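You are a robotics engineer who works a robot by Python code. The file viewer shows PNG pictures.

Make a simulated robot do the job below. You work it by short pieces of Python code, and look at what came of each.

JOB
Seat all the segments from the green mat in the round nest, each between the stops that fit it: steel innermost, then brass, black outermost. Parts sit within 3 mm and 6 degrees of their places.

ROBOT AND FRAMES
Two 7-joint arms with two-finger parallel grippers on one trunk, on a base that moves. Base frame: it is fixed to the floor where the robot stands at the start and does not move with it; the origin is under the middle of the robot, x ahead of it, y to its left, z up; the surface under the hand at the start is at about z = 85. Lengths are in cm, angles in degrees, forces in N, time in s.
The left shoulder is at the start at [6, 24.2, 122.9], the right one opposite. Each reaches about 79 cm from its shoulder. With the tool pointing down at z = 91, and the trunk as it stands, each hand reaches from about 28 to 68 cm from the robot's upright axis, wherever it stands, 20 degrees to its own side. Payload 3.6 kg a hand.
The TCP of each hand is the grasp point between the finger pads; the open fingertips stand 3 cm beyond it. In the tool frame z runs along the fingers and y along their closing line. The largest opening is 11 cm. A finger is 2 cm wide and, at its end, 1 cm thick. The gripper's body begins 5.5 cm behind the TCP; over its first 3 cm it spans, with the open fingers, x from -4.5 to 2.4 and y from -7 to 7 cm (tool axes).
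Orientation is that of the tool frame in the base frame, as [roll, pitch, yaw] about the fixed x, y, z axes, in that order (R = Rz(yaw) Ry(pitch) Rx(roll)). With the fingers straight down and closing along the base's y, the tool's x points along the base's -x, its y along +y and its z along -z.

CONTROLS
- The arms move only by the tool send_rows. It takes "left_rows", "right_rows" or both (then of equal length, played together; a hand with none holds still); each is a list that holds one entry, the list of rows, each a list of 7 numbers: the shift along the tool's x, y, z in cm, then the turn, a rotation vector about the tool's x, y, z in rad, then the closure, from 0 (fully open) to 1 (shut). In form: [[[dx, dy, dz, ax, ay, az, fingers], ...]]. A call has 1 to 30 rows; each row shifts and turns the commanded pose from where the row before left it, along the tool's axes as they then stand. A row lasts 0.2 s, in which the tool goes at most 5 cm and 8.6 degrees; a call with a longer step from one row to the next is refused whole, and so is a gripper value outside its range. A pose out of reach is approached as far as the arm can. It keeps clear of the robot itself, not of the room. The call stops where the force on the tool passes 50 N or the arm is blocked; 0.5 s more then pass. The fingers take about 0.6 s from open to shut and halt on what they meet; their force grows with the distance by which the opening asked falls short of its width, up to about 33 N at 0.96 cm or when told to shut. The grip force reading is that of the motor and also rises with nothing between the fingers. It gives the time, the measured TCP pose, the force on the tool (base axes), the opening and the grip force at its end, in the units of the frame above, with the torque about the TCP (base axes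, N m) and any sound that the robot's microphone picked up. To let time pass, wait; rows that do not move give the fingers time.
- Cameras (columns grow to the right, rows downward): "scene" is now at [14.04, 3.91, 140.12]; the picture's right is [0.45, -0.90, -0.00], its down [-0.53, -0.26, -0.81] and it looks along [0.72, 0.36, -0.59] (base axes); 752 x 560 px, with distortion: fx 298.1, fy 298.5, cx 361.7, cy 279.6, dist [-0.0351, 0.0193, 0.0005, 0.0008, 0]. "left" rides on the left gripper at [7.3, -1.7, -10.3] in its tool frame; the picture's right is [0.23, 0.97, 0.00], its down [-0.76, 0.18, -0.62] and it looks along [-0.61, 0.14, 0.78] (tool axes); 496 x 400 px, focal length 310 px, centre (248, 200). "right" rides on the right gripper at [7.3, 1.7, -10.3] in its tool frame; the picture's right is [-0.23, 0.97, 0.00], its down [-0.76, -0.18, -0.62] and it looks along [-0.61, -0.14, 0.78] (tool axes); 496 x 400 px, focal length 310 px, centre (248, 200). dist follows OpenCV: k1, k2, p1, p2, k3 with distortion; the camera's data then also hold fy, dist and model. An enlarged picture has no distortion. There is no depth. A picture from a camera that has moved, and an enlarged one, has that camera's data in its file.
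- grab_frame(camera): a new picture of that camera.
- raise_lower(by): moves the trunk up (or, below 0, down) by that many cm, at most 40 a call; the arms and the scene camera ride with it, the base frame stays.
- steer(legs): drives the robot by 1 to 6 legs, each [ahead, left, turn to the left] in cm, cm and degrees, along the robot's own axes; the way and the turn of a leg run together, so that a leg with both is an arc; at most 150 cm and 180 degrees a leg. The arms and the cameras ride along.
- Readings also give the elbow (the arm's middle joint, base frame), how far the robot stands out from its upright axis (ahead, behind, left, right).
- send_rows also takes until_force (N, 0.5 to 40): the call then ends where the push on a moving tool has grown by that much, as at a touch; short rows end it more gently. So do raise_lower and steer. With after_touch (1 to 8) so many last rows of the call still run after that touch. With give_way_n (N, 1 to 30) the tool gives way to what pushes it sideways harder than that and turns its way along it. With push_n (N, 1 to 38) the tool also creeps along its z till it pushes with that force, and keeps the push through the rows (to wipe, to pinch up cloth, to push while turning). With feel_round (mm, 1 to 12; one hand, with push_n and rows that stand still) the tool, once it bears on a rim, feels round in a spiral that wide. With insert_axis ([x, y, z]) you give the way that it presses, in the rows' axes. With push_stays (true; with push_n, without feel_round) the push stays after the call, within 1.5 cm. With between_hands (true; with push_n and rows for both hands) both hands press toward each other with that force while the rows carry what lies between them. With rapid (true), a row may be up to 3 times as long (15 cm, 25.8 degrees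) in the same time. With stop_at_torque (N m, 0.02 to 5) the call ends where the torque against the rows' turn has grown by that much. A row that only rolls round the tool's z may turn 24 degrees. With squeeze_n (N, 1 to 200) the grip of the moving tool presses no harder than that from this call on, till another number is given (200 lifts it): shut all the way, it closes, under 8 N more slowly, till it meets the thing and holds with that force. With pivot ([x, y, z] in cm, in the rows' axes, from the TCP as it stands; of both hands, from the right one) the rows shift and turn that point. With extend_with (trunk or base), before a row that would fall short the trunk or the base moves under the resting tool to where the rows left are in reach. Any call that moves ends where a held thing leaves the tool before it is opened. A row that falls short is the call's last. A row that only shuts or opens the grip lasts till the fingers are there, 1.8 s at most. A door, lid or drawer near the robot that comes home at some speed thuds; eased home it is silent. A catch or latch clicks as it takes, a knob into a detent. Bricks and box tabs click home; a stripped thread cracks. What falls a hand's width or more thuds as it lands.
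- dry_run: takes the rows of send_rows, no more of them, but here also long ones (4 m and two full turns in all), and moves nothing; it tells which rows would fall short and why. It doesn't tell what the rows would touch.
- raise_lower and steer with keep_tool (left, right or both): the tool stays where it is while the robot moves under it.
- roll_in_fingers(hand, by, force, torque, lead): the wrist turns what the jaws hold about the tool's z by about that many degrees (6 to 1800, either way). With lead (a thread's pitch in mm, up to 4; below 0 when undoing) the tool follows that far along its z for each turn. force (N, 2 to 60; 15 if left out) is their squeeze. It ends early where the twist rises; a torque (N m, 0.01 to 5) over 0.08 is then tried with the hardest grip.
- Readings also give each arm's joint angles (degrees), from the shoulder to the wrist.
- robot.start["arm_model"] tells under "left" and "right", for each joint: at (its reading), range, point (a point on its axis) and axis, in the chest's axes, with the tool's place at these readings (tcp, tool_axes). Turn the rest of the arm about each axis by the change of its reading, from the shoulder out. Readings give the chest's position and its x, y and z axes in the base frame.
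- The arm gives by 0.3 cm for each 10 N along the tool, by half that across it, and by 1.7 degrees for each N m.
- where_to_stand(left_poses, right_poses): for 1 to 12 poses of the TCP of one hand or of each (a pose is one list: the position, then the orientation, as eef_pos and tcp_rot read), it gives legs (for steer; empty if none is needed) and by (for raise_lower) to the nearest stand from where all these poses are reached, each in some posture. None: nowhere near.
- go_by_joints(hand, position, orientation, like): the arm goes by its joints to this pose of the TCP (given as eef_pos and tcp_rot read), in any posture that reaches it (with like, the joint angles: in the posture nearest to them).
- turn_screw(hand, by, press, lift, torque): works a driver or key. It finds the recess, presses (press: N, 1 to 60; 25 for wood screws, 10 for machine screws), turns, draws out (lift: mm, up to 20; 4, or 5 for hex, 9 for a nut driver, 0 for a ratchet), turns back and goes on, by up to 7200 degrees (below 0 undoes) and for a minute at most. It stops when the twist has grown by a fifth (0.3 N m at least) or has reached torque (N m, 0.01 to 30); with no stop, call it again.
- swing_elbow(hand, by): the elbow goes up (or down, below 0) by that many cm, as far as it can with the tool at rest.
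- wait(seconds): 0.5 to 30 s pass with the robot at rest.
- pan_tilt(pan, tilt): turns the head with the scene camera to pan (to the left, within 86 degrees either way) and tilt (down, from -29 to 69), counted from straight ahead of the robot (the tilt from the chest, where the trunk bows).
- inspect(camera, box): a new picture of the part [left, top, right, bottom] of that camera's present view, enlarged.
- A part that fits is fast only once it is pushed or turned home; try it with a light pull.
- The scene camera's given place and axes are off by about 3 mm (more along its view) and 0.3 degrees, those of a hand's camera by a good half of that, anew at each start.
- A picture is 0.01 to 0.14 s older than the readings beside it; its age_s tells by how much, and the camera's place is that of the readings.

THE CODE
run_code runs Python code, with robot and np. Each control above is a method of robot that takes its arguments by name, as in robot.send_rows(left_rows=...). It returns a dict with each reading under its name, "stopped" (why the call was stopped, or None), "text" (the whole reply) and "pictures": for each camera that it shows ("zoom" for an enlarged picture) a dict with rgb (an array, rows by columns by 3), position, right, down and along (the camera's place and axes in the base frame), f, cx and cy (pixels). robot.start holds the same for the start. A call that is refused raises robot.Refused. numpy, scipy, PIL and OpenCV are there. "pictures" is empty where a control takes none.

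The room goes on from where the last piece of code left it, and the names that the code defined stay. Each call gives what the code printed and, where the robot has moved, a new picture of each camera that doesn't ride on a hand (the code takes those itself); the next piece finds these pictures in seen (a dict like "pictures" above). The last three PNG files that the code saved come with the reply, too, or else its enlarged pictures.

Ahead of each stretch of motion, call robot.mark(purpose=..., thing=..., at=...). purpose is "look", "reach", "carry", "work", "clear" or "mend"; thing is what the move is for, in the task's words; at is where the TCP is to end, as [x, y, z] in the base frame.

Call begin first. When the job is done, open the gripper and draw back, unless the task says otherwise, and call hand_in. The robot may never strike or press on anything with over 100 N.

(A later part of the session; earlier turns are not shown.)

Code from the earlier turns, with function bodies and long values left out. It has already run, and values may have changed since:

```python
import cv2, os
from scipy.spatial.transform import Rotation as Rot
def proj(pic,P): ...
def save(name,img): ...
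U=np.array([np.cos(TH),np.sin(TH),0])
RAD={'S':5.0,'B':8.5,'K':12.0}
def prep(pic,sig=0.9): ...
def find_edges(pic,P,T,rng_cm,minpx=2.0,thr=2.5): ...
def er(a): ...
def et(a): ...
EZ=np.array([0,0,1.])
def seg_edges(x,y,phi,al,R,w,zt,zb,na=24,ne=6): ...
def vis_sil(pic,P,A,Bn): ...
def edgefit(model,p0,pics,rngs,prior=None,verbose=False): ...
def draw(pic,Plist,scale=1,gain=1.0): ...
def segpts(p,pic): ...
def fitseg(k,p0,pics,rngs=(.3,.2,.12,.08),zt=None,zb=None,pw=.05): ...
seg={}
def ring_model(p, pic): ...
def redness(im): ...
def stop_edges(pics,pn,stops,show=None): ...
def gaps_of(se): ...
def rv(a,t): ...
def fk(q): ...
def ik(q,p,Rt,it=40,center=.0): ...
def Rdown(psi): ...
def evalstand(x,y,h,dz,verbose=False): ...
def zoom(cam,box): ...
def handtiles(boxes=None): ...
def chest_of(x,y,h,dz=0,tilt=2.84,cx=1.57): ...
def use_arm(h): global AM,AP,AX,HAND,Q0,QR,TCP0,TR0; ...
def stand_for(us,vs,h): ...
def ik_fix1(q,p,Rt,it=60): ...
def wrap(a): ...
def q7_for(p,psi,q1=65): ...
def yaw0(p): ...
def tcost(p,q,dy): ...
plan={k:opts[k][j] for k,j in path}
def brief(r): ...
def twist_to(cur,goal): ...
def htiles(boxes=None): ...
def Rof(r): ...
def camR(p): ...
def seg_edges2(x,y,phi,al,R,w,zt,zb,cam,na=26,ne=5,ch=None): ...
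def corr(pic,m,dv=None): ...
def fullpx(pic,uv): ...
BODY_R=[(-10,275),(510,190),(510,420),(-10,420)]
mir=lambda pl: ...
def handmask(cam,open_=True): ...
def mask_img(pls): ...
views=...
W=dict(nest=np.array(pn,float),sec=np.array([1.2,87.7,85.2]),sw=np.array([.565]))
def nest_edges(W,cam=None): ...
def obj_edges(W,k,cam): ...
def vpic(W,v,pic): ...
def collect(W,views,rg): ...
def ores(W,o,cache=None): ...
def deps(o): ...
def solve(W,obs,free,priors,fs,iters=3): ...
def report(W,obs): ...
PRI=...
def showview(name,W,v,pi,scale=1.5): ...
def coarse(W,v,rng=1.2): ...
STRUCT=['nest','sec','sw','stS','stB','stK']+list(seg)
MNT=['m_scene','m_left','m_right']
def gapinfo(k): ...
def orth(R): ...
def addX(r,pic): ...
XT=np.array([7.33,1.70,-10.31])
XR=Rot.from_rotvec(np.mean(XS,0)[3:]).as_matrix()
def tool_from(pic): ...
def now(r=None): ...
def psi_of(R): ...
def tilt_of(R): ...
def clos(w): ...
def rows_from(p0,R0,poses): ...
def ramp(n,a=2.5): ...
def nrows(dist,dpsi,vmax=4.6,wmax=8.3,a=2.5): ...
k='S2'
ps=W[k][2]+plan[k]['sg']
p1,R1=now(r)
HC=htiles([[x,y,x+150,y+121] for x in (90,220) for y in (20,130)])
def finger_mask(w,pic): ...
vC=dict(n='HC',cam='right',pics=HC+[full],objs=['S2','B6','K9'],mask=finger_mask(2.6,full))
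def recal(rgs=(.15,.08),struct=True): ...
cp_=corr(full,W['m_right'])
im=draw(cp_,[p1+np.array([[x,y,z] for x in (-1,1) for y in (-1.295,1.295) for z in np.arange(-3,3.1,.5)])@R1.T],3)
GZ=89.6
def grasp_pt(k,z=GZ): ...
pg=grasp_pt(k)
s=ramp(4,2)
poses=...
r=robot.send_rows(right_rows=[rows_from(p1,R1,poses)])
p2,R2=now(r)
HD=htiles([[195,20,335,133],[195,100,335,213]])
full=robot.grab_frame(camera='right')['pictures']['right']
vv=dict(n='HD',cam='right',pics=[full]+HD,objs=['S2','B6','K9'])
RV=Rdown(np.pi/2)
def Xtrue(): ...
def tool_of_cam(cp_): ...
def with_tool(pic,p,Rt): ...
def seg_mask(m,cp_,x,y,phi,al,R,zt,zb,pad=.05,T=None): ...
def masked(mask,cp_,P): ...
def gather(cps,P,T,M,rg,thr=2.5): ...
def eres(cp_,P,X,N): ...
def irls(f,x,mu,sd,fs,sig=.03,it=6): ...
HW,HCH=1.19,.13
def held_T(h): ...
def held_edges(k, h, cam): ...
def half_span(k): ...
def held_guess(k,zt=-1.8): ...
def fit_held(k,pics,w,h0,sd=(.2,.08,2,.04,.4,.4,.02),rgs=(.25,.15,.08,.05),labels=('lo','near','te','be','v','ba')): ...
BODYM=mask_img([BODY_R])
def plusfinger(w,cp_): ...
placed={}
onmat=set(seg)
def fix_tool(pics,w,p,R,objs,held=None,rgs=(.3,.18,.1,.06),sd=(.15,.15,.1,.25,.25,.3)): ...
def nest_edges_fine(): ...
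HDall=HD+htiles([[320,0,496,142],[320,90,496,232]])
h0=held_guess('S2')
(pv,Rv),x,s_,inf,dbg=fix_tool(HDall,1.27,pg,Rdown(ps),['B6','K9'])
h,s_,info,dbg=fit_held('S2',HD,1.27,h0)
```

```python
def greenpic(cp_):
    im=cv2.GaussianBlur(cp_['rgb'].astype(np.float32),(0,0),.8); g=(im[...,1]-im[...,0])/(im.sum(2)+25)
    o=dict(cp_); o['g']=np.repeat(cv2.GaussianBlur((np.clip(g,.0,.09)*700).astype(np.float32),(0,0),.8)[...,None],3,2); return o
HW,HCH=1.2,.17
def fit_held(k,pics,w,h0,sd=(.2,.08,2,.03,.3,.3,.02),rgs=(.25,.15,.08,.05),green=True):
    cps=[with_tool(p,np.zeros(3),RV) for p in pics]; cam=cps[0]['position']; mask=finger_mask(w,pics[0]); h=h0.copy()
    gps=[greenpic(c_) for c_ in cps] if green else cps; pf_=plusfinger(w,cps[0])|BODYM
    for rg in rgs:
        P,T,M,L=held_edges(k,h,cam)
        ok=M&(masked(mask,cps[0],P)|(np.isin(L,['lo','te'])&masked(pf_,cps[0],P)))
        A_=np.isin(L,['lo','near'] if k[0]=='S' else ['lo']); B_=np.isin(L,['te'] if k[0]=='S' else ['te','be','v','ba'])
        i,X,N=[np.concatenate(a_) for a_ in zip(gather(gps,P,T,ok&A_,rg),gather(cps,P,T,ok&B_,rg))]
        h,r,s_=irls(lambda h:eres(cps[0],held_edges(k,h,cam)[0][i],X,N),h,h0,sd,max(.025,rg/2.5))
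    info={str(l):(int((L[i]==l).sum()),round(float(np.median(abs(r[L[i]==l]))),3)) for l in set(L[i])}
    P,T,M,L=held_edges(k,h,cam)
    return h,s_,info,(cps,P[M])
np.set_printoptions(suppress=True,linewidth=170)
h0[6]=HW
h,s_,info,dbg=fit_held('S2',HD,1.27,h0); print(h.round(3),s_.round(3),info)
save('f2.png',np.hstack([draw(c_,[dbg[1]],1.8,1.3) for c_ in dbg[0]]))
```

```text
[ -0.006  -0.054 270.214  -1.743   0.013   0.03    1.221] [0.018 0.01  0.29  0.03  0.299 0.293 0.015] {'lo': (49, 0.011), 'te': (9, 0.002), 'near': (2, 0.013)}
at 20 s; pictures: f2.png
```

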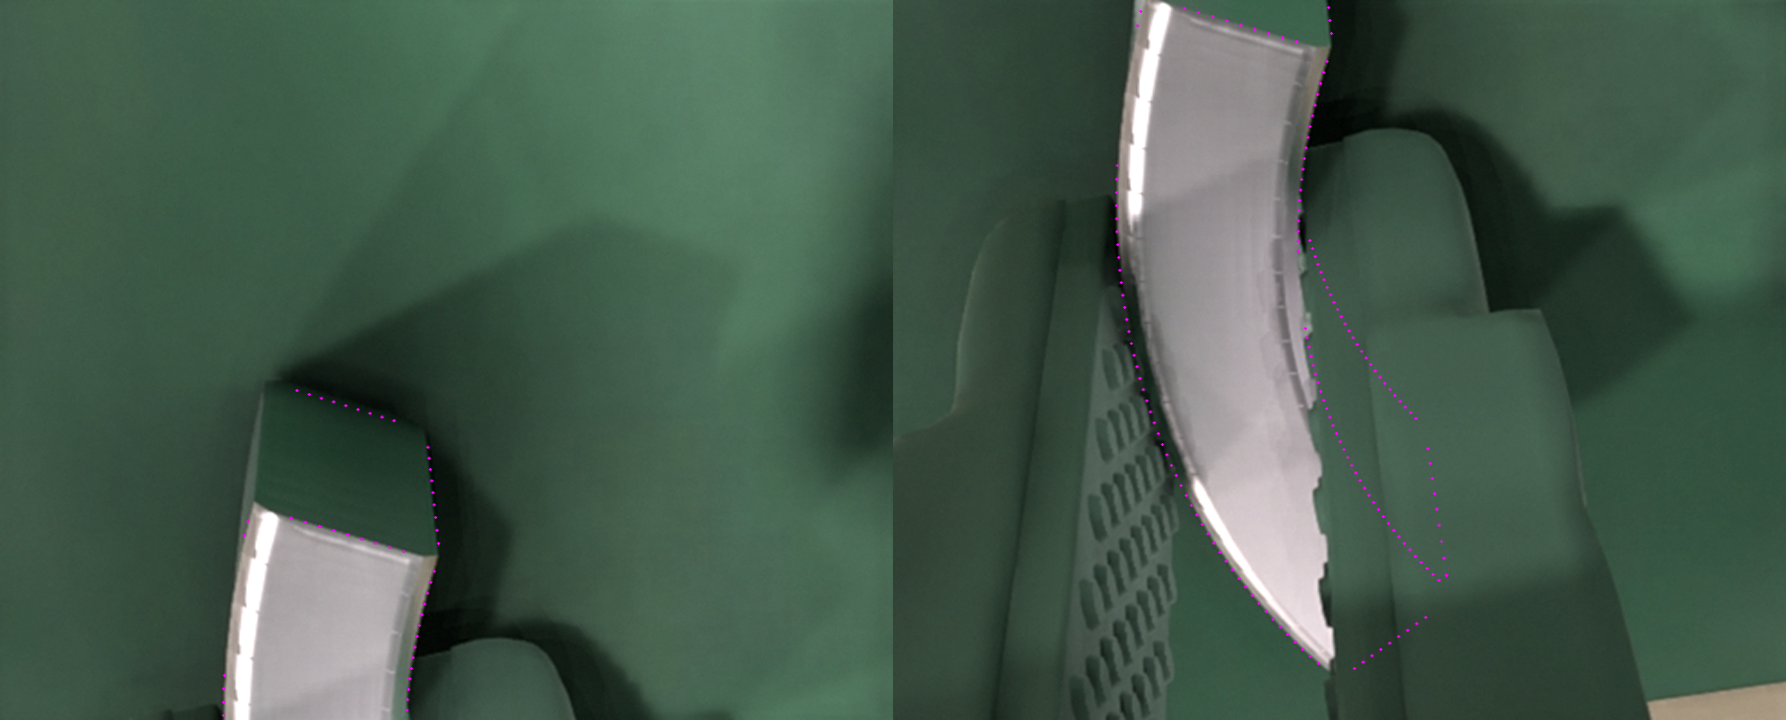

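```python
FLOOR=86.2
def arc_dist(P,c,phi,al,R,zt):
    d=P[:,:2]-c[:2]; rr=np.hypot(*d.T); an=np.abs(wrap(np.arctan2(d[:,1],d[:,0])-phi)); ex=np.clip(an-al,0,np.pi/2)
    dr=np.maximum(np.abs(rr*np.cos(ex)-R)-.6,0); dt=rr*np.sin(ex); far=np.where(an-al>np.pi/2,R-.6,0)
    return np.sqrt(np.maximum(dr,far)**2+dt**2+np.maximum(P[:,2]-zt,0)**2)
def held_pts_tool(k,h):
    R=RAD[k[0]]; ph=np.radians(h[2]); an=ph+half_span(k)*np.linspace(-1,1,13); c=np.array([h[0],h[1],0])-R*er(ph)
    P=np.vstack([c+(R+s*.6)*er(an)+(h[3]-2.5)*EZ for s in (1,-1)]); return held_T(h)(P)@RV
def clearance(p0,R0,poses,held=None,skip=(),w0=2.4):
    out={}; prev=(p0,R0,clos(w0))
    for j,(p,R,c) in enumerate(poses):
        for f in (.33,.67,1):
            pp=prev[0]+(p-prev[0])*f; RR=prev[1]@Rot.from_rotvec(Rot.from_matrix(prev[1].T@R).as_rotvec()*f).as_matrix(); w=max(1.2,11*(1-(prev[2]+(c-prev[2])*f)))
            L=np.array([[x,s*y,z] for x in (-1,0,1) for s in (1,-1) for y,z in ((w/2,3.05),(w/2+1,3.05),(w/2+1.6,1))])
            if held: L=np.vstack([L,held_pts_tool(*held)])
            P=pp+L@RR.T; d={}
            for k in onmat:
                if k not in skip: R_=RAD[k[0]]; d[k]=arc_dist(P,np.array([*W[k][:2],0])-R_*er(W[k][2]),W[k][2],W[k][3],R_,87.8).min()
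            for k in placed:
                if k not in skip: g=gapinfo(k); d['n'+k]=arc_dist(P,W['nest'][:3],g[0],g[1],RAD[k[0]],88.7).min()
            d['nest']=np.hypot(np.maximum(np.hypot(*(P[:,:2]-W['nest'][:2]).T)-14.2,0),np.maximum(P[:,2]-87,0)).min()
            d['wall']=88.5-((pp+np.array([[9.5,4,-11],[9.5,-.6,-11],[2.5,6.3,-7],[2.5,-6.3,-7],[-3,6.3,-7],[-3,-6.3,-7]])@RR.T)@U).max()
            for k,v in d.items():
                if k not in out or v<out[k][0]: out[k]=(round(float(v),2),j)
        prev=(p,R,c)
    return dict(sorted(out.items(),key=lambda t:t[1][0])[:5])
def transit(p0,R0,p1,R1,dps,zc,c0,c1,lead=2,tail=2,bulge=0,upf=(.14,.5,.86,1),dnf=(.14,.5,.86,1),ydelay=0):
    d=(p1-p0)*[1,1,0]; L=np.linalg.norm(d); nrm=np.cross(d/L,EZ); nrm*=np.sign(nrm@((p0+p1)/2-[29.6,24,0]))
    n=max(nrows(L*(1+2.7*(bulge/L)**2),0,4.6),nrows(0,dps)+ydelay,5); N=lead+n+tail
    s=np.r_[np.zeros(lead),ramp(n),np.ones(tail)]; sy=np.r_[np.zeros(lead+ydelay),ramp(n-ydelay),np.ones(tail)]
    up=np.r_[upf,np.ones(N-len(upf))]; dn=np.r_[np.zeros(N-len(dnf)),dnf]
    ps0=psi_of(R0); t0=Rot.from_matrix(R0@Rdown(ps0).T).as_rotvec(); t1=Rot.from_matrix(R1@Rdown(ps0+dps).T).as_rotvec()
    poses=[]
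    for i in range(N):
        p=p0+d*s[i]+nrm*bulge*4*s[i]*(1-s[i]); p[2]=p0[2]+(zc-p0[2])*up[i]+(p1[2]-zc)*dn[i]
        poses.append((p,Rot.from_rotvec(t0+(t1-t0)*s[i]).as_matrix()@Rdown(ps0+dps*sy[i]),c0+(c1-c0)*s[i]))
    return poses
def seat_pose(k,h,zb):
    """tool pose that puts the held segment's underside at height zb over its gap"""
    ga=gapinfo(k)[0]; yaw=ga-np.radians(h[2]); Rz=rv(EZ,yaw)
    b=held_T(h)(np.array([[h[0],h[1],h[3]-2.5]]))[0]
    t=W['nest'][:3]+RAD[k[0]]*er(ga); t[2]=zb
    return t-Rz@b,Rz@RV
def near_to(a,ref): return ref+wrap(a-ref)
HOV=87.45
Cp,CR=pv.copy(),Rv.copy()
ph,Rh=seat_pose(k,h,HOV); dps=near_to(psi_of(Rh)-psi_of(CR),np.radians(plan[k]['yb']-plan[k]['ya']))
poses=transit(Cp,CR,ph,Rh,dps,94.6,1,1,bulge=2); rows=rows_from(Cp,CR,poses)
print(len(rows),np.degrees(dps),np.linalg.norm(np.array(rows)[:,:3],axis=1).max(),clearance(Cp,CR,poses,(k,h),skip=[k]))
dr=robot.dry_run(right_rows=[rows]); print(dr['text'])
if dr['text'].startswith('every'):
    robot.mark(purpose='carry',thing='steel segment to its gap in the inner ring',at=[float(v) for v in seat_pose(k,h,FLOOR)[0]])
    r=robot.send_rows(right_rows=[rows]); cur=r; brief(r); Cp,CR=ph,Rh; onmat.discard(k)
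    def nest_tiles(): return htiles([[195,20,335,133],[195,100,335,213],[40,0,220,145],[316,0,496,145],[20,120,200,265],[316,100,496,245],[158,0,338,145]])
    HE=nest_tiles(); addX(r,HE[0])
    (pv,Rv),x,s_,inf,dbg=fix_tool(HE,1.27,Cp,CR,['nest'],held=(k,h),rgs=(.5,.3,.18,.1,.06),sd=(.3,.3,.15,.3,.3,.4)); print('tool vs aim',x.round(3),s_.round(3),inf)
    print('given',(tool_from(HE[0])[0]-pv).round(2),'reading',(cur['right_eef_pos']-pv).round(2))
    def sheet(name,dbg,k,h,pv,Rv):
        P,T,M,L=held_edges(k,h,with_tool(dbg[0][0],np.zeros(3),RV)['position']); Ph=pv+(P[M]@RV)@Rv.T
        ims=[draw(c_,[dbg[1],Ph],1.25,1.2) for c_ in dbg[0][:6]]
        save(name,np.vstack([np.hstack([ims[2],ims[0],ims[3]]),np.hstack([ims[4],ims[1],ims[5]])]))
    sheet('f1.png',dbg,k,h,pv,Rv)
```

```text
24 147.05810476388416 3.2426036730516694 {'nest': (0.45, 23), 'B6': (2.29, 0), 'S3': (2.55, 5), 'B5': (2.56, 14), 'S4': (2.56, 10)}
every row is in reach
t 25.3 stop None pos [46.83, 60.35, 91.72] rot [-179.8, 0.1, -96.0] F [0.7, -0.1, -1.3] T [-0.02, 0.03, -0.03] open 1.26 32.6 q [77.3, 23.8, -111.1, 91.5, 94.4, -75.3, 56.4] elb [56.57, 36.74, 124.33] chest [11.03, 39.47, 133.19]
tool vs aim [-0.038  0.12   0.009  0.119 -0.144  0.102] [0.006 0.006 0.004 0.052 0.037 0.033] (552, 0.004)
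given [ 0.06 -0.   -0.12] reading [ 0.12 -0.07  0.02]
at 25 s; pictures: scene, f1.png
```

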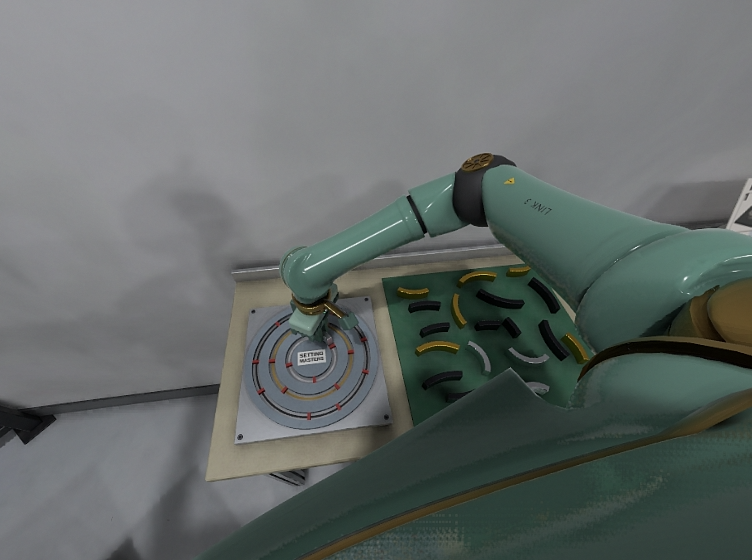

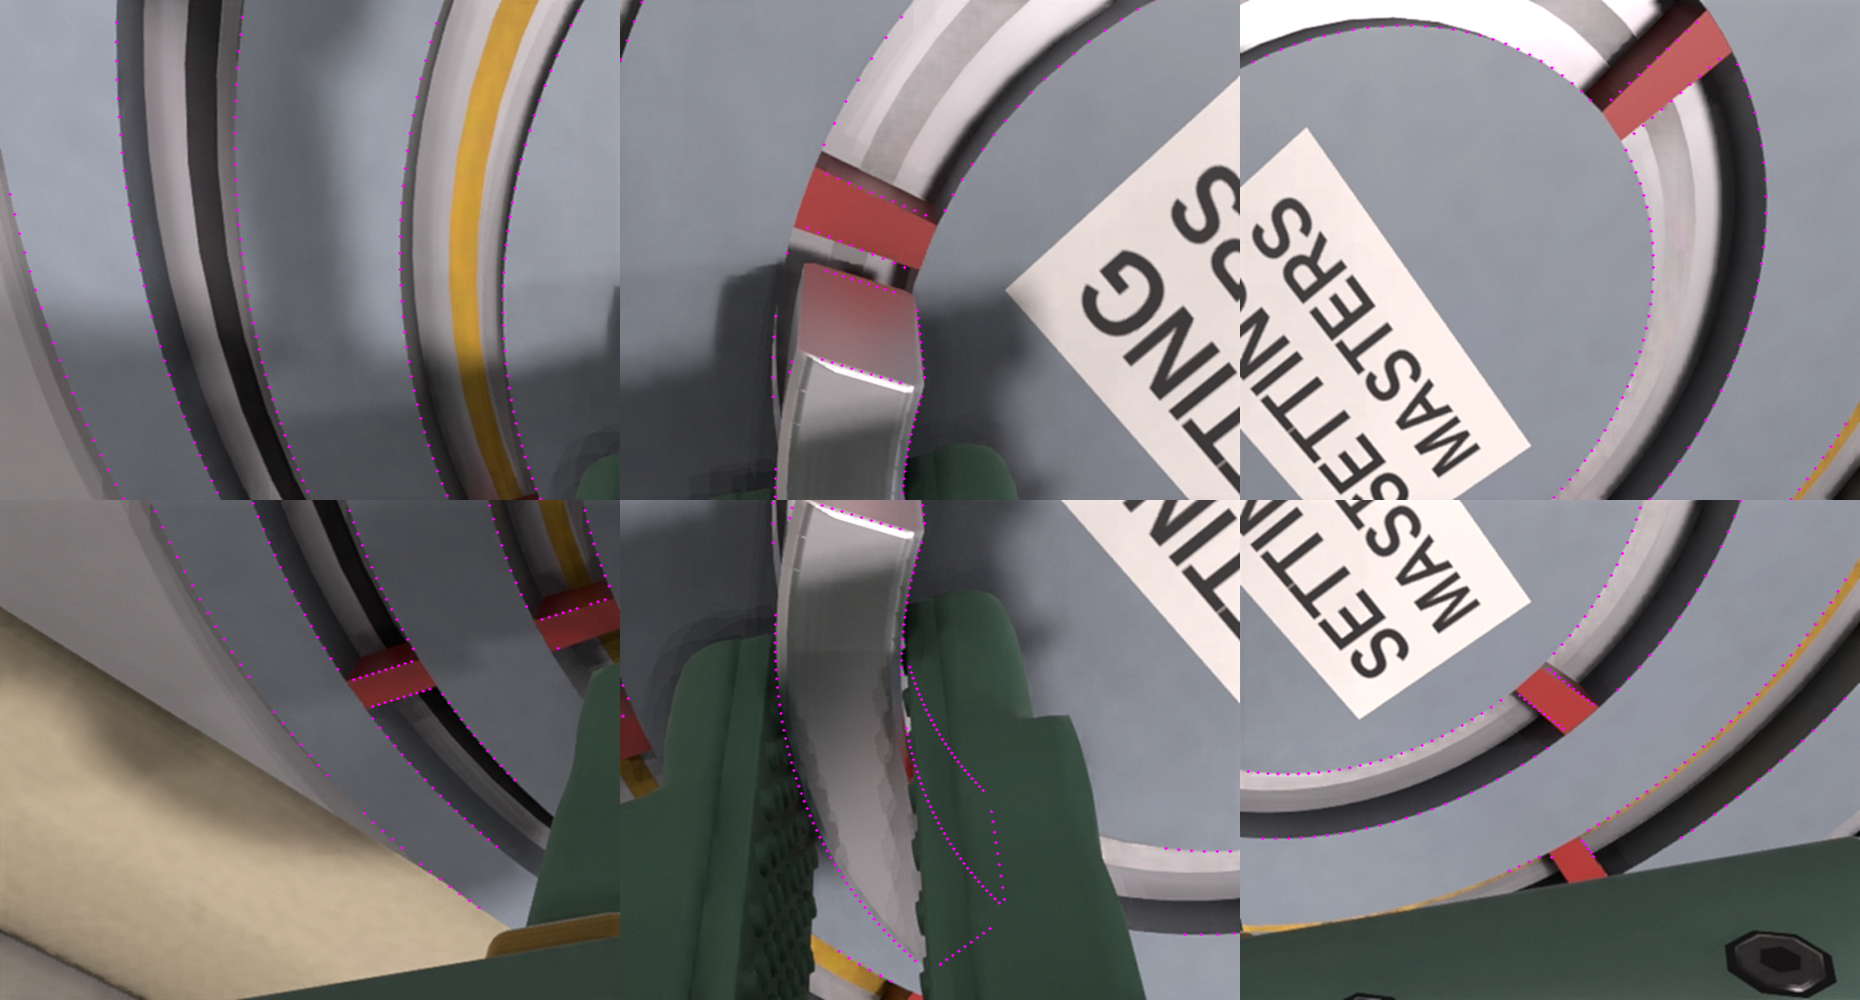

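```python
def nest_edges_fine():
    p=W['nest']; c=p[:3]; Ps=[];Ts=[];M=[];f=np.linspace(-.55,.55,10)[:,None]
    for m,R in zip('SBK',p[3:6]):
        an=np.arange(0,2*np.pi,.2/RAD[m]); far=np.abs(wrap(an[:,None]-W['st'+m][None])).min(1)*RAD[m]>0.45
        for sg in (1,-1): Ps.append(c+(R+sg*p[6]/2)*er(an));Ts.append(et(an));M.append(far)
        for a_ in W['st'+m]:
            for sg in (1,-1): e=a_+sg*W['sw'][0]/2/RAD[m]; Ps.append(c+(R+f)*er(e));Ts.append(np.tile(er(e),(10,1)));M.append(np.ones(10,bool))
    an=np.radians(np.arange(0,360,1.)); Ps.append(c+p[7]*er(an));Ts.append(et(an));M.append(an>-1)
    return np.vstack(Ps),np.vstack(Ts),np.concatenate(M)
def seat_err(k,h,pv,Rv):
    """radial errors at both ends and the middle, error along the arc, height of the underside"""
    R=RAD[k[0]]; ph_=np.radians(h[2]); an=ph_+half_span(k)*np.array([-1,0,1]); c=np.array([h[0],h[1],0])-R*er(ph_)
    P=pv+(held_T(h)(c+R*er(an)+(h[3]-2.5)*EZ)@RV)@Rv.T; d=P-W['nest'][:3]
    al_=wrap(np.arctan2(d[:,1],d[:,0])-gapinfo(k)[0]-half_span(k)*np.array([-1,0,1]))*R
    return np.hypot(d[:,0],d[:,1])-R,al_,P[:,2]
def pe(e): return 'radial %s along %s z %s'%(e[0].round(3),e[1].round(3),e[2].round(2))
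(pv,Rv),x,s_,inf,dbg=fix_tool(HE,1.27,pv,Rv,['nest'],held=(k,h),rgs=(.1,.06)); print(x.round(3),inf,pe(seat_err(k,h,pv,Rv)))
pt,Rt=seat_pose(k,h,87.2)
poses=[(pv+(pt-pv)*np.array([1,1,.4]),Rt,1),(pt,Rt,1)]
r=robot.send_rows(right_rows=[rows_from(pv,Rv,poses)]); cur=r; brief(r)
HE=nest_tiles(); addX(r,HE[0])
(pv,Rv),x,s_,inf,dbg=fix_tool(HE,1.27,pt,Rt,['nest'],held=(k,h),rgs=(.2,.1,.06)); print('tool vs aim',x.round(3),inf,pe(seat_err(k,h,pv,Rv)))
save('f1.png',np.hstack([cv2.resize(HE[0]['rgb'],None,fx=1.7,fy=1.7),cv2.resize(zoom('scene',[285,320,360,376])['rgb'],(911,680))]))
```

```text
[-0.005 -0.005  0.001  0.028 -0.024  0.006] (552, 0.004) radial [-0.094 -0.042  0.022] along [0.087 0.124 0.129] z [87.45 87.46 87.46]
t 26.0 stop None pos [46.78, 60.28, 91.5] rot [-179.8, 0.1, -96.0] F [0.1, -0.7, -0.6] T [0.0, -0.02, 0.02] open 1.26 33.3 q [76.9, 23.9, -111.1, 91.2, 94.1, -75.0, 56.2] elb [56.78, 36.42, 124.09] chest [11.04, 39.47, 133.19]
tool vs aim [ 0.029  0.001 -0.021  0.141 -0.147  0.113] (522, 0.004) radial [0.03  0.038 0.036] along [ 0.034  0.015 -0.005] z [87.17 87.18 87.18]
at 26 s; pictures: scene, f1.png
```

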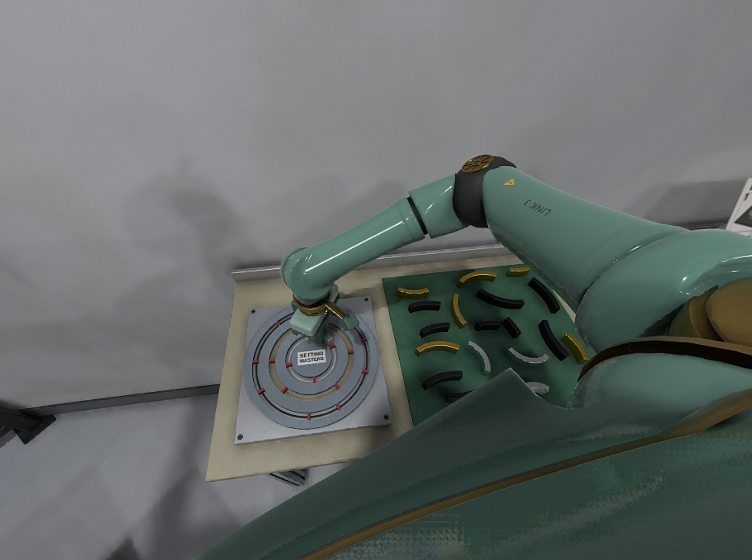

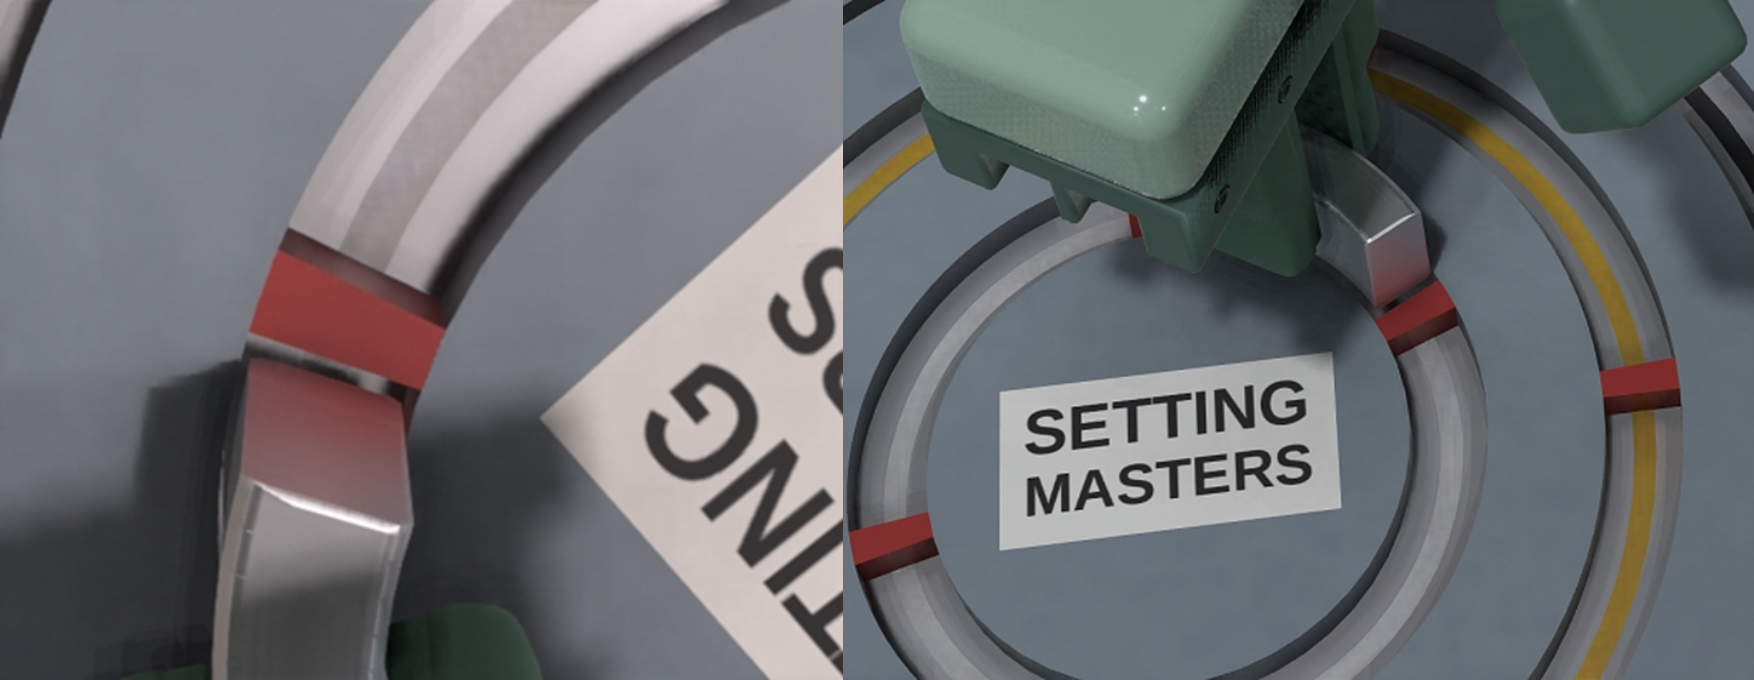

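```python
pe_,_=seat_pose(k,h,85.95); n=6
poses=[(np.r_[pv[:2]+(pe_-pv)[:2]*.7,pv[2]+(pe_[2]-pv[2])*(i+1)/n],Rv,1) for i in range(n)]
r=robot.send_rows(right_rows=[rows_from(pv,Rv,poses)],until_force=5); cur=r; brief(r); print(r['text'][:300])
HE=nest_tiles(); addX(r,HE[0])
pa,Ra=seat_pose(k,h,86.2)
(pv,Rv),x,s_,inf,dbg=fix_tool(HE,1.27,pa,Ra,['nest'],held=(k,h),rgs=(.3,.2,.1,.06),sd=(.15,.15,.4,.25,.25,.3)); print('tool vs aim',x.round(3),inf,pe(seat_err(k,h,pv,Rv)))
sheet('f1.png',dbg,k,h,pv,Rv)
```

```text
t 27.8 stop stopped in row 6 (right hand): the force on the tool changed by as much as was asked; the commanded pose now lies on the row's line, as far along as the tool got pos [46.65, 60.25, 90.67] rot [-179.8, 0.1, -96.0] F [-0.1, -0.7, -0.9] T [-0.01, 0.02, 0.04] open 1.26 33.3 q [75.9, 23.4, -111.1, 90.0, 93.2, -74.4, 55.6] elb [56.25, 36.7, 123.49] chest [11.02, 39.46, 133.19]
time: 27.8
left_eef_pos: [7.78, 94.08, 128.71]
left_tcp_rot: [179.9, -0.2, -134.9]
left_contact_force: [-0.6, -0.2, -0.7]
left_torque: [0.01, -0.01, 0.02]
left_opening: 11.0
left_finger_force: 0.1
left_joint angles: [114.9, 74.3, -88.9, 105.9, 157.8, -141.7, 89.1]
left_elbow: [-18.24, 85.71, 137.32]
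tool vs aim [-0.023  0.034  0.16   0.123 -0.156  0.116] (498, 0.004) radial [-0.03  -0.016  0.003] along [0.03  0.042 0.046] z [86.35 86.36 86.36]
at 28 s; pictures: scene, f1.png
```

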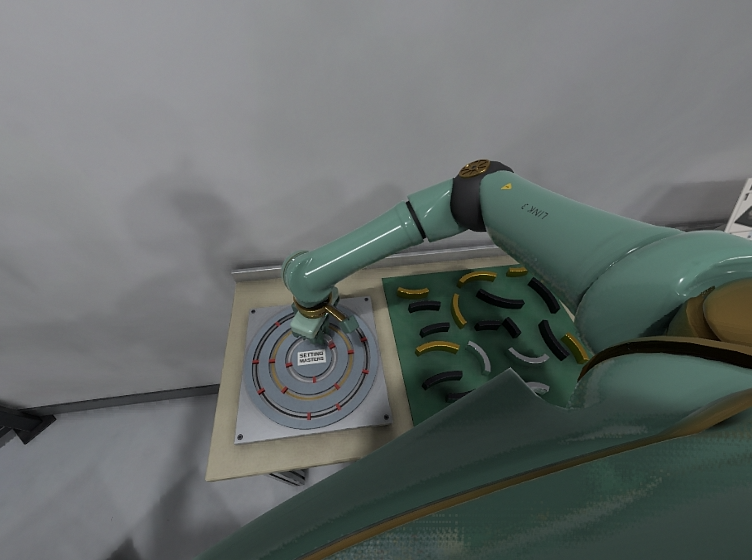

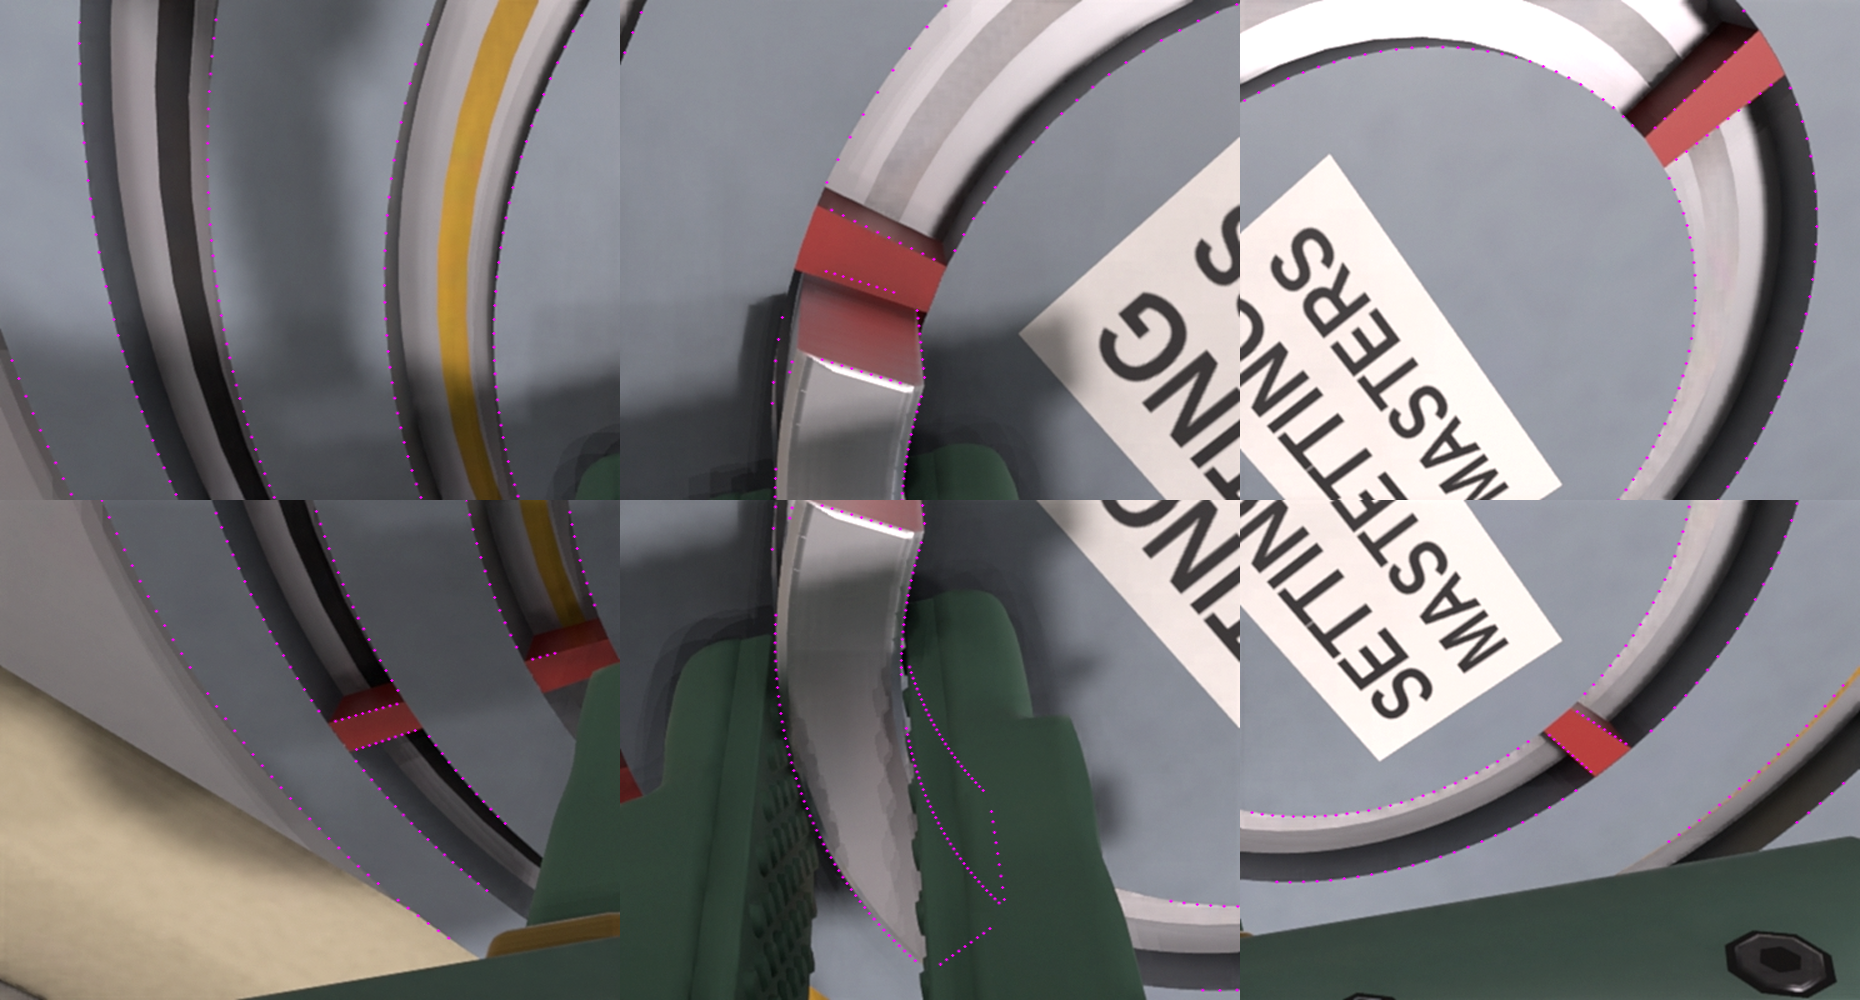

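```python
cps=dbg[0]; cam=cps[0]['position']
for R,sg in ((12,1),(8.5,1),(5,1)):
    an=np.arange(0,2*np.pi,.02); c=W['nest'][:3]; P0=c+(R+.697)*er(an); s=-((cam-P0)*er(an)).sum(1)/(cam[2]-87)
    m='SBK'[[5,8.5,12].index(R)]; ok=(s>.35)&(np.abs(wrap(an[:,None]-W['st'+m][None])).min(1)*R>1.2)&masked(finger_mask(1.27,HE[0]),cps[0],P0)
    ds=np.arange(.3,1.3,.01); acc=[]
    for c_ in cps:
        q=proj(c_,P0[ok][:,None]-ds[None,:,None]*EZ).astype(np.float32); ins=((q>3)&(q<[492,396])).all((1,2))
        if ins.any(): acc.append(cv2.remap(c_['g'],q[ins][...,0],q[ins][...,1],cv2.INTER_LINEAR).mean(2))
    if acc: g=np.abs(np.gradient(np.vstack(acc).mean(0))); print(R,len(np.vstack(acc)),'depth',ds[np.argmax(g)].round(2))
```

```text
12 43 depth 0.8
8.5 19 depth 0.79
5 112 depth 0.79
at 28 s; pictures: none, as the robot has not moved
```

```python
OPEN=2.4
Cp,CR=pv.copy(),Rt.copy(); LOG=[]
def go(poses,**kw):
    global Cp,CR,cur
    rows=rows_from(Cp,CR,poses); r=robot.send_rows(right_rows=[rows],**kw); cur=r; Cp,CR=poses[-1][0].copy(),poses[-1][1].copy(); brief(r); return r
def blend(pv,Rv,gp=.5,gr=.3):
    global Cp,CR
    Cp=Cp+gp*(pv-Cp); CR=Rot.from_rotvec(gr*Rot.from_matrix(Rv@CR.T).as_rotvec()).as_matrix()@CR
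def fl(p): return [round(float(v),2) for v in p]
NAME={'S':'steel segment','B':'brass segment','K':'black segment'}; RING={'S':'inner','B':'middle','K':'outer'}
def release(k,down=0):
    robot.mark(purpose='clear',thing=NAME[k[0]],at=fl(Cp-down*EZ))
    go(([(Cp-down*EZ,CR,1)] if down else [])+[(Cp-down*EZ,CR,clos(OPEN))]); placed[k]=True
def plan_reach(k,yfrom,bulge=0,zc=93.5,**kw):
    pg=grasp_pt(k); Rg=Rdown(W[k][2]+plan[k]['sg']); dps=near_to(psi_of(Rg)-psi_of(CR),np.radians(plan[k]['ya']-yfrom))
    poses=transit(Cp,CR,pg,Rg,dps,zc,clos(OPEN),clos(OPEN),bulge=bulge,upf=(.2,.62,.92,1),dnf=(.14,.45,.8,1),**kw)
    cl=clearance(Cp,CR,poses); poses=poses+[(pg,Rg,clos(OPEN)),(pg,Rg,1.)]
    dr=robot.dry_run(right_rows=[rows_from(Cp,CR,poses)]); print(k,len(poses),'turn %.0f'%np.degrees(dps),cl,dr['text'])
    return poses,dr['text'].startswith('every') and min(v[0] for v in cl.values())>.35
def near_objs(k,n=4):
    return sorted([j for j in onmat if j!=k],key=lambda j:np.linalg.norm(W[j][:2]-(Cp+2*CR[:,0])[:2]))[:n]
def grasp(k,poses):
    global h,hw,HG
    robot.mark(purpose='reach',thing=NAME[k[0]],at=fl(poses[-1][0])); r=go(poses); hw=r['right_opening']
    assert r['stopped'] is None and 1.0<hw<1.5
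    return look_grip(k)
def look_grip(k):
    global h,HG
    HG=htiles([[195,0,335,113],[195,70,335,183],[195,130,335,243],[40,0,220,145],[316,0,496,145],[20,120,200,265],[316,100,496,245]]); addX(cur,HG[0])
    h0=held_guess(k); objs=near_objs(k); pv=Cp
    if objs:
        try:
            (pv,Rv),x,s_,inf,dbg=fix_tool(HG,hw,Cp,CR,objs,held=(k,h0)); print(' tool vs aim',x.round(2),s_.round(2),inf)
            if inf[0]>40 and inf[1]<.015: LOG.append(('grasp',k,x)); blend(pv,Rv,.5,.2)
            else: pv=Cp
        except Exception as e: print('no fix',repr(e))
    h0[3]=W['sec'][1]-pv[2]
    h,s_,info,dbg=fit_held(k,HG[:3],hw,h0); print(' held',h.round(3),s_.round(2),info)
    save('g.png',np.hstack([draw(c_,[dbg[1]],1.25,1.4) for c_ in dbg[0]])); return h
release('S2',.15)
k='S4'; poses,ok=plan_reach(k,plan['S2']['yb'])
if ok: grasp(k,poses)
```

```text
t 28.4 stop None pos [46.63, 60.28, 90.48] rot [-179.9, 0.0, -96.0] F [0.2, 0.6, -0.6] T [-0.01, -0.01, 0.05] open 2.37 0.1 q [75.7, 23.2, -111.1, 89.7, 93.2, -74.3, 55.5] elb [56.22, 36.99, 123.34] chest [11.04, 39.48, 133.19]
S4 16 turn -45 {'nS2': (0.52, 1), 'S4': (0.53, 13), 'nest': (0.6, 0), 'B5': (2.55, 10), 'K2': (2.99, 7)} every row is in reach
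t 32.1 stop None pos [53.02, 25.52, 89.79] rot [-179.8, -0.1, -141.0] F [0.9, 0.4, 0.0] T [0.0, 0.02, -0.03] open 1.26 32.1 q [68.1, 84.1, -121.0, 122.9, 64.3, -56.3, 76.9] elb [54.4, 5.17, 129.27] chest [11.03, 39.43, 133.19]
 tool vs aim [ 0.11 -0.05  0.03  0.08 -0.13 -0.05] [0.05 0.02 0.07 0.22 0.17 0.16] (37, 0.007)
 held [ -0.043  -0.04  269.949  -1.814   0.016   0.073   1.221] [0.02 0.01 0.22 0.03 0.3  0.29 0.01] {'lo': (42, 0.005), 'te': (9, 0.0), 'near': (11, 0.001)}
at 32 s; pictures: scene, g.png
```

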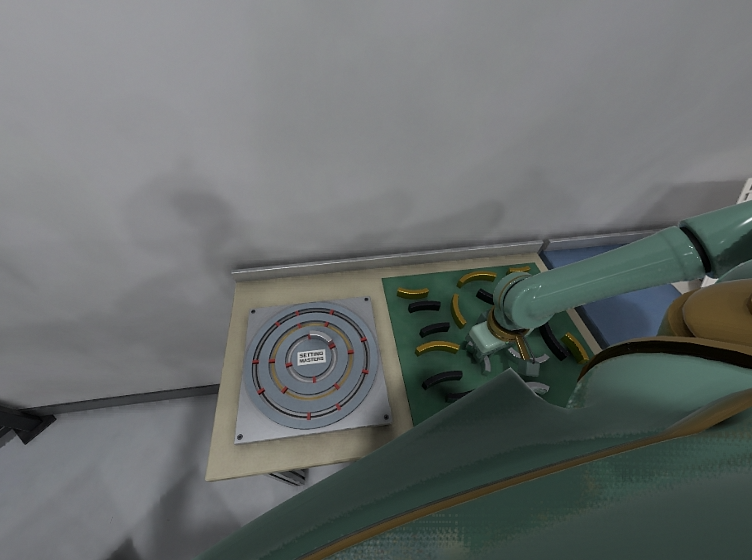

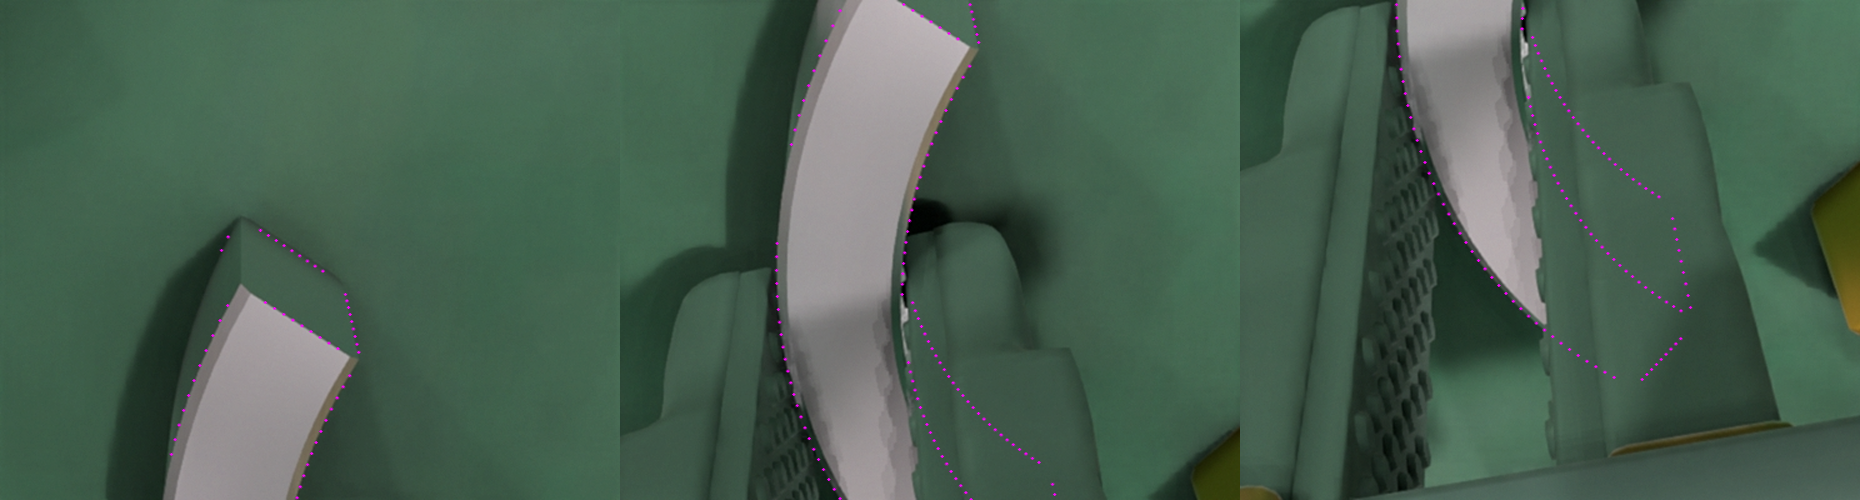

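```python
HOV=87.38
def nest_tiles(): return htiles([[195,20,335,133],[195,100,335,213],[40,0,220,145],[316,0,496,145],[20,120,200,265],[316,100,496,245],[158,0,338,145]])
def plan_carry(k,bulge=0,zc=94.7,**kw):
    ph,Rh=seat_pose(k,h,HOV); dps=near_to(psi_of(Rh)-psi_of(CR),np.radians(plan[k]['yb']-plan[k]['ya']))
    poses=transit(Cp,CR,ph,Rh,dps,zc,1,1,bulge=bulge,upf=(.16,.55,.88,1),dnf=(.14,.48,.83,1),**kw); cl=clearance(Cp,CR,poses,(k,h),skip=[k])
    dr=robot.dry_run(right_rows=[rows_from(Cp,CR,poses)]); print(k,len(poses),'turn %.0f'%np.degrees(dps),cl,dr['text'])
    return poses,dr['text'].startswith('every') and min(v[0] for v in cl.values())>.33
def look_nest(k,rgs=(.2,.1,.06),sd=(.3,.3,.2,.3,.3,.4),name='n.png'):
    global pv,Rv,HE,err
    HE=nest_tiles(); addX(cur,HE[0])
    (pv,Rv),x,s_,inf,dbg=fix_tool(HE,hw,Cp,CR,['nest'],held=(k,h),rgs=rgs,sd=sd); err=seat_err(k,h,pv,Rv)
    print(' tool vs aim',x.round(2),s_.round(2),inf,pe(err))
    if name: sheet(name,dbg,k,h,pv,Rv)
    return x,inf
def carry(k,poses):
    robot.mark(purpose='carry',thing='%s to its gap in the %s ring'%(NAME[k[0]],RING[k[0]]),at=fl(seat_pose(k,h,FLOOR)[0]))
    r=go(poses); onmat.discard(k); assert r['stopped'] is None
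    x,inf=look_nest(k,rgs=(.45,.3,.18,.1,.06)); LOG.append(('hover',k,x)); return inf[0]>120 and inf[1]<.012
def insert(k):
    global Cp,CR
    rad,al_,z=err; ga=gapinfo(k)[0]; pt,Rt=seat_pose(k,h,FLOOR)
    dyaw=wrap(psi_of(Rt)-psi_of(Rv)); dyaw=dyaw if abs(dyaw)>np.radians(.15) else 0.
    d=-(rad[1]*er(ga)+al_[1]*et(ga)); dz=z.mean()-FLOOR+.04; R1=rv(EZ,dyaw)@CR
    poses=[(Cp+d-EZ*dz*f,R1,1) for f in (.06,.2,.42,.66,.87,1)]
    r=go(poses,until_force=5)
    look_nest(k,rgs=(.3,.2,.1,.06) if not r['stopped'] else (.6,.4,.25,.15,.1,.06),sd=(.2,.2,.5,.3,.3,.4),name='i.png')
    if r['stopped']: Cp[2]=pv[2]
    blend(pv,Rv,.5,.25)
    return err[2].max()<86.42
print(' S2 seated view'); zs=zoom('scene',[275,322,350,378]); save('s.png',zs['rgb']*1.3)
poses,ok=plan_carry(k)
if ok: ok=carry(k,poses); print(ok)
```

```text
S2 seated view
S4 22 turn 128 {'nest': (0.38, 21), 'nS2': (0.58, 20), 'B5': (1.75, 1), 'K3': (2.62, 5), 'S3': (3.47, 0)} every row is in reach
t 37.3 stop None pos [42.87, 65.73, 91.66] rot [179.7, 0.3, -12.7] F [0.9, 0.4, -1.6] T [0.03, -0.01, -0.02] open 1.26 33.1 q [75.0, 12.9, -107.9, 81.3, 97.5, -78.8, -25.6] elb [52.97, 41.23, 122.99] chest [11.01, 39.56, 133.3]
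 tool vs aim [-0.08  0.04 -0.03 -0.19  0.36 -0.26] [0.01 0.01 0.   0.04 0.06 0.03] (481, 0.003) radial [-0.095 -0.002  0.092] along [0.073 0.111 0.074] z [87.34 87.35 87.37]
True
at 37 s; pictures: scene, s.png, n.png
```

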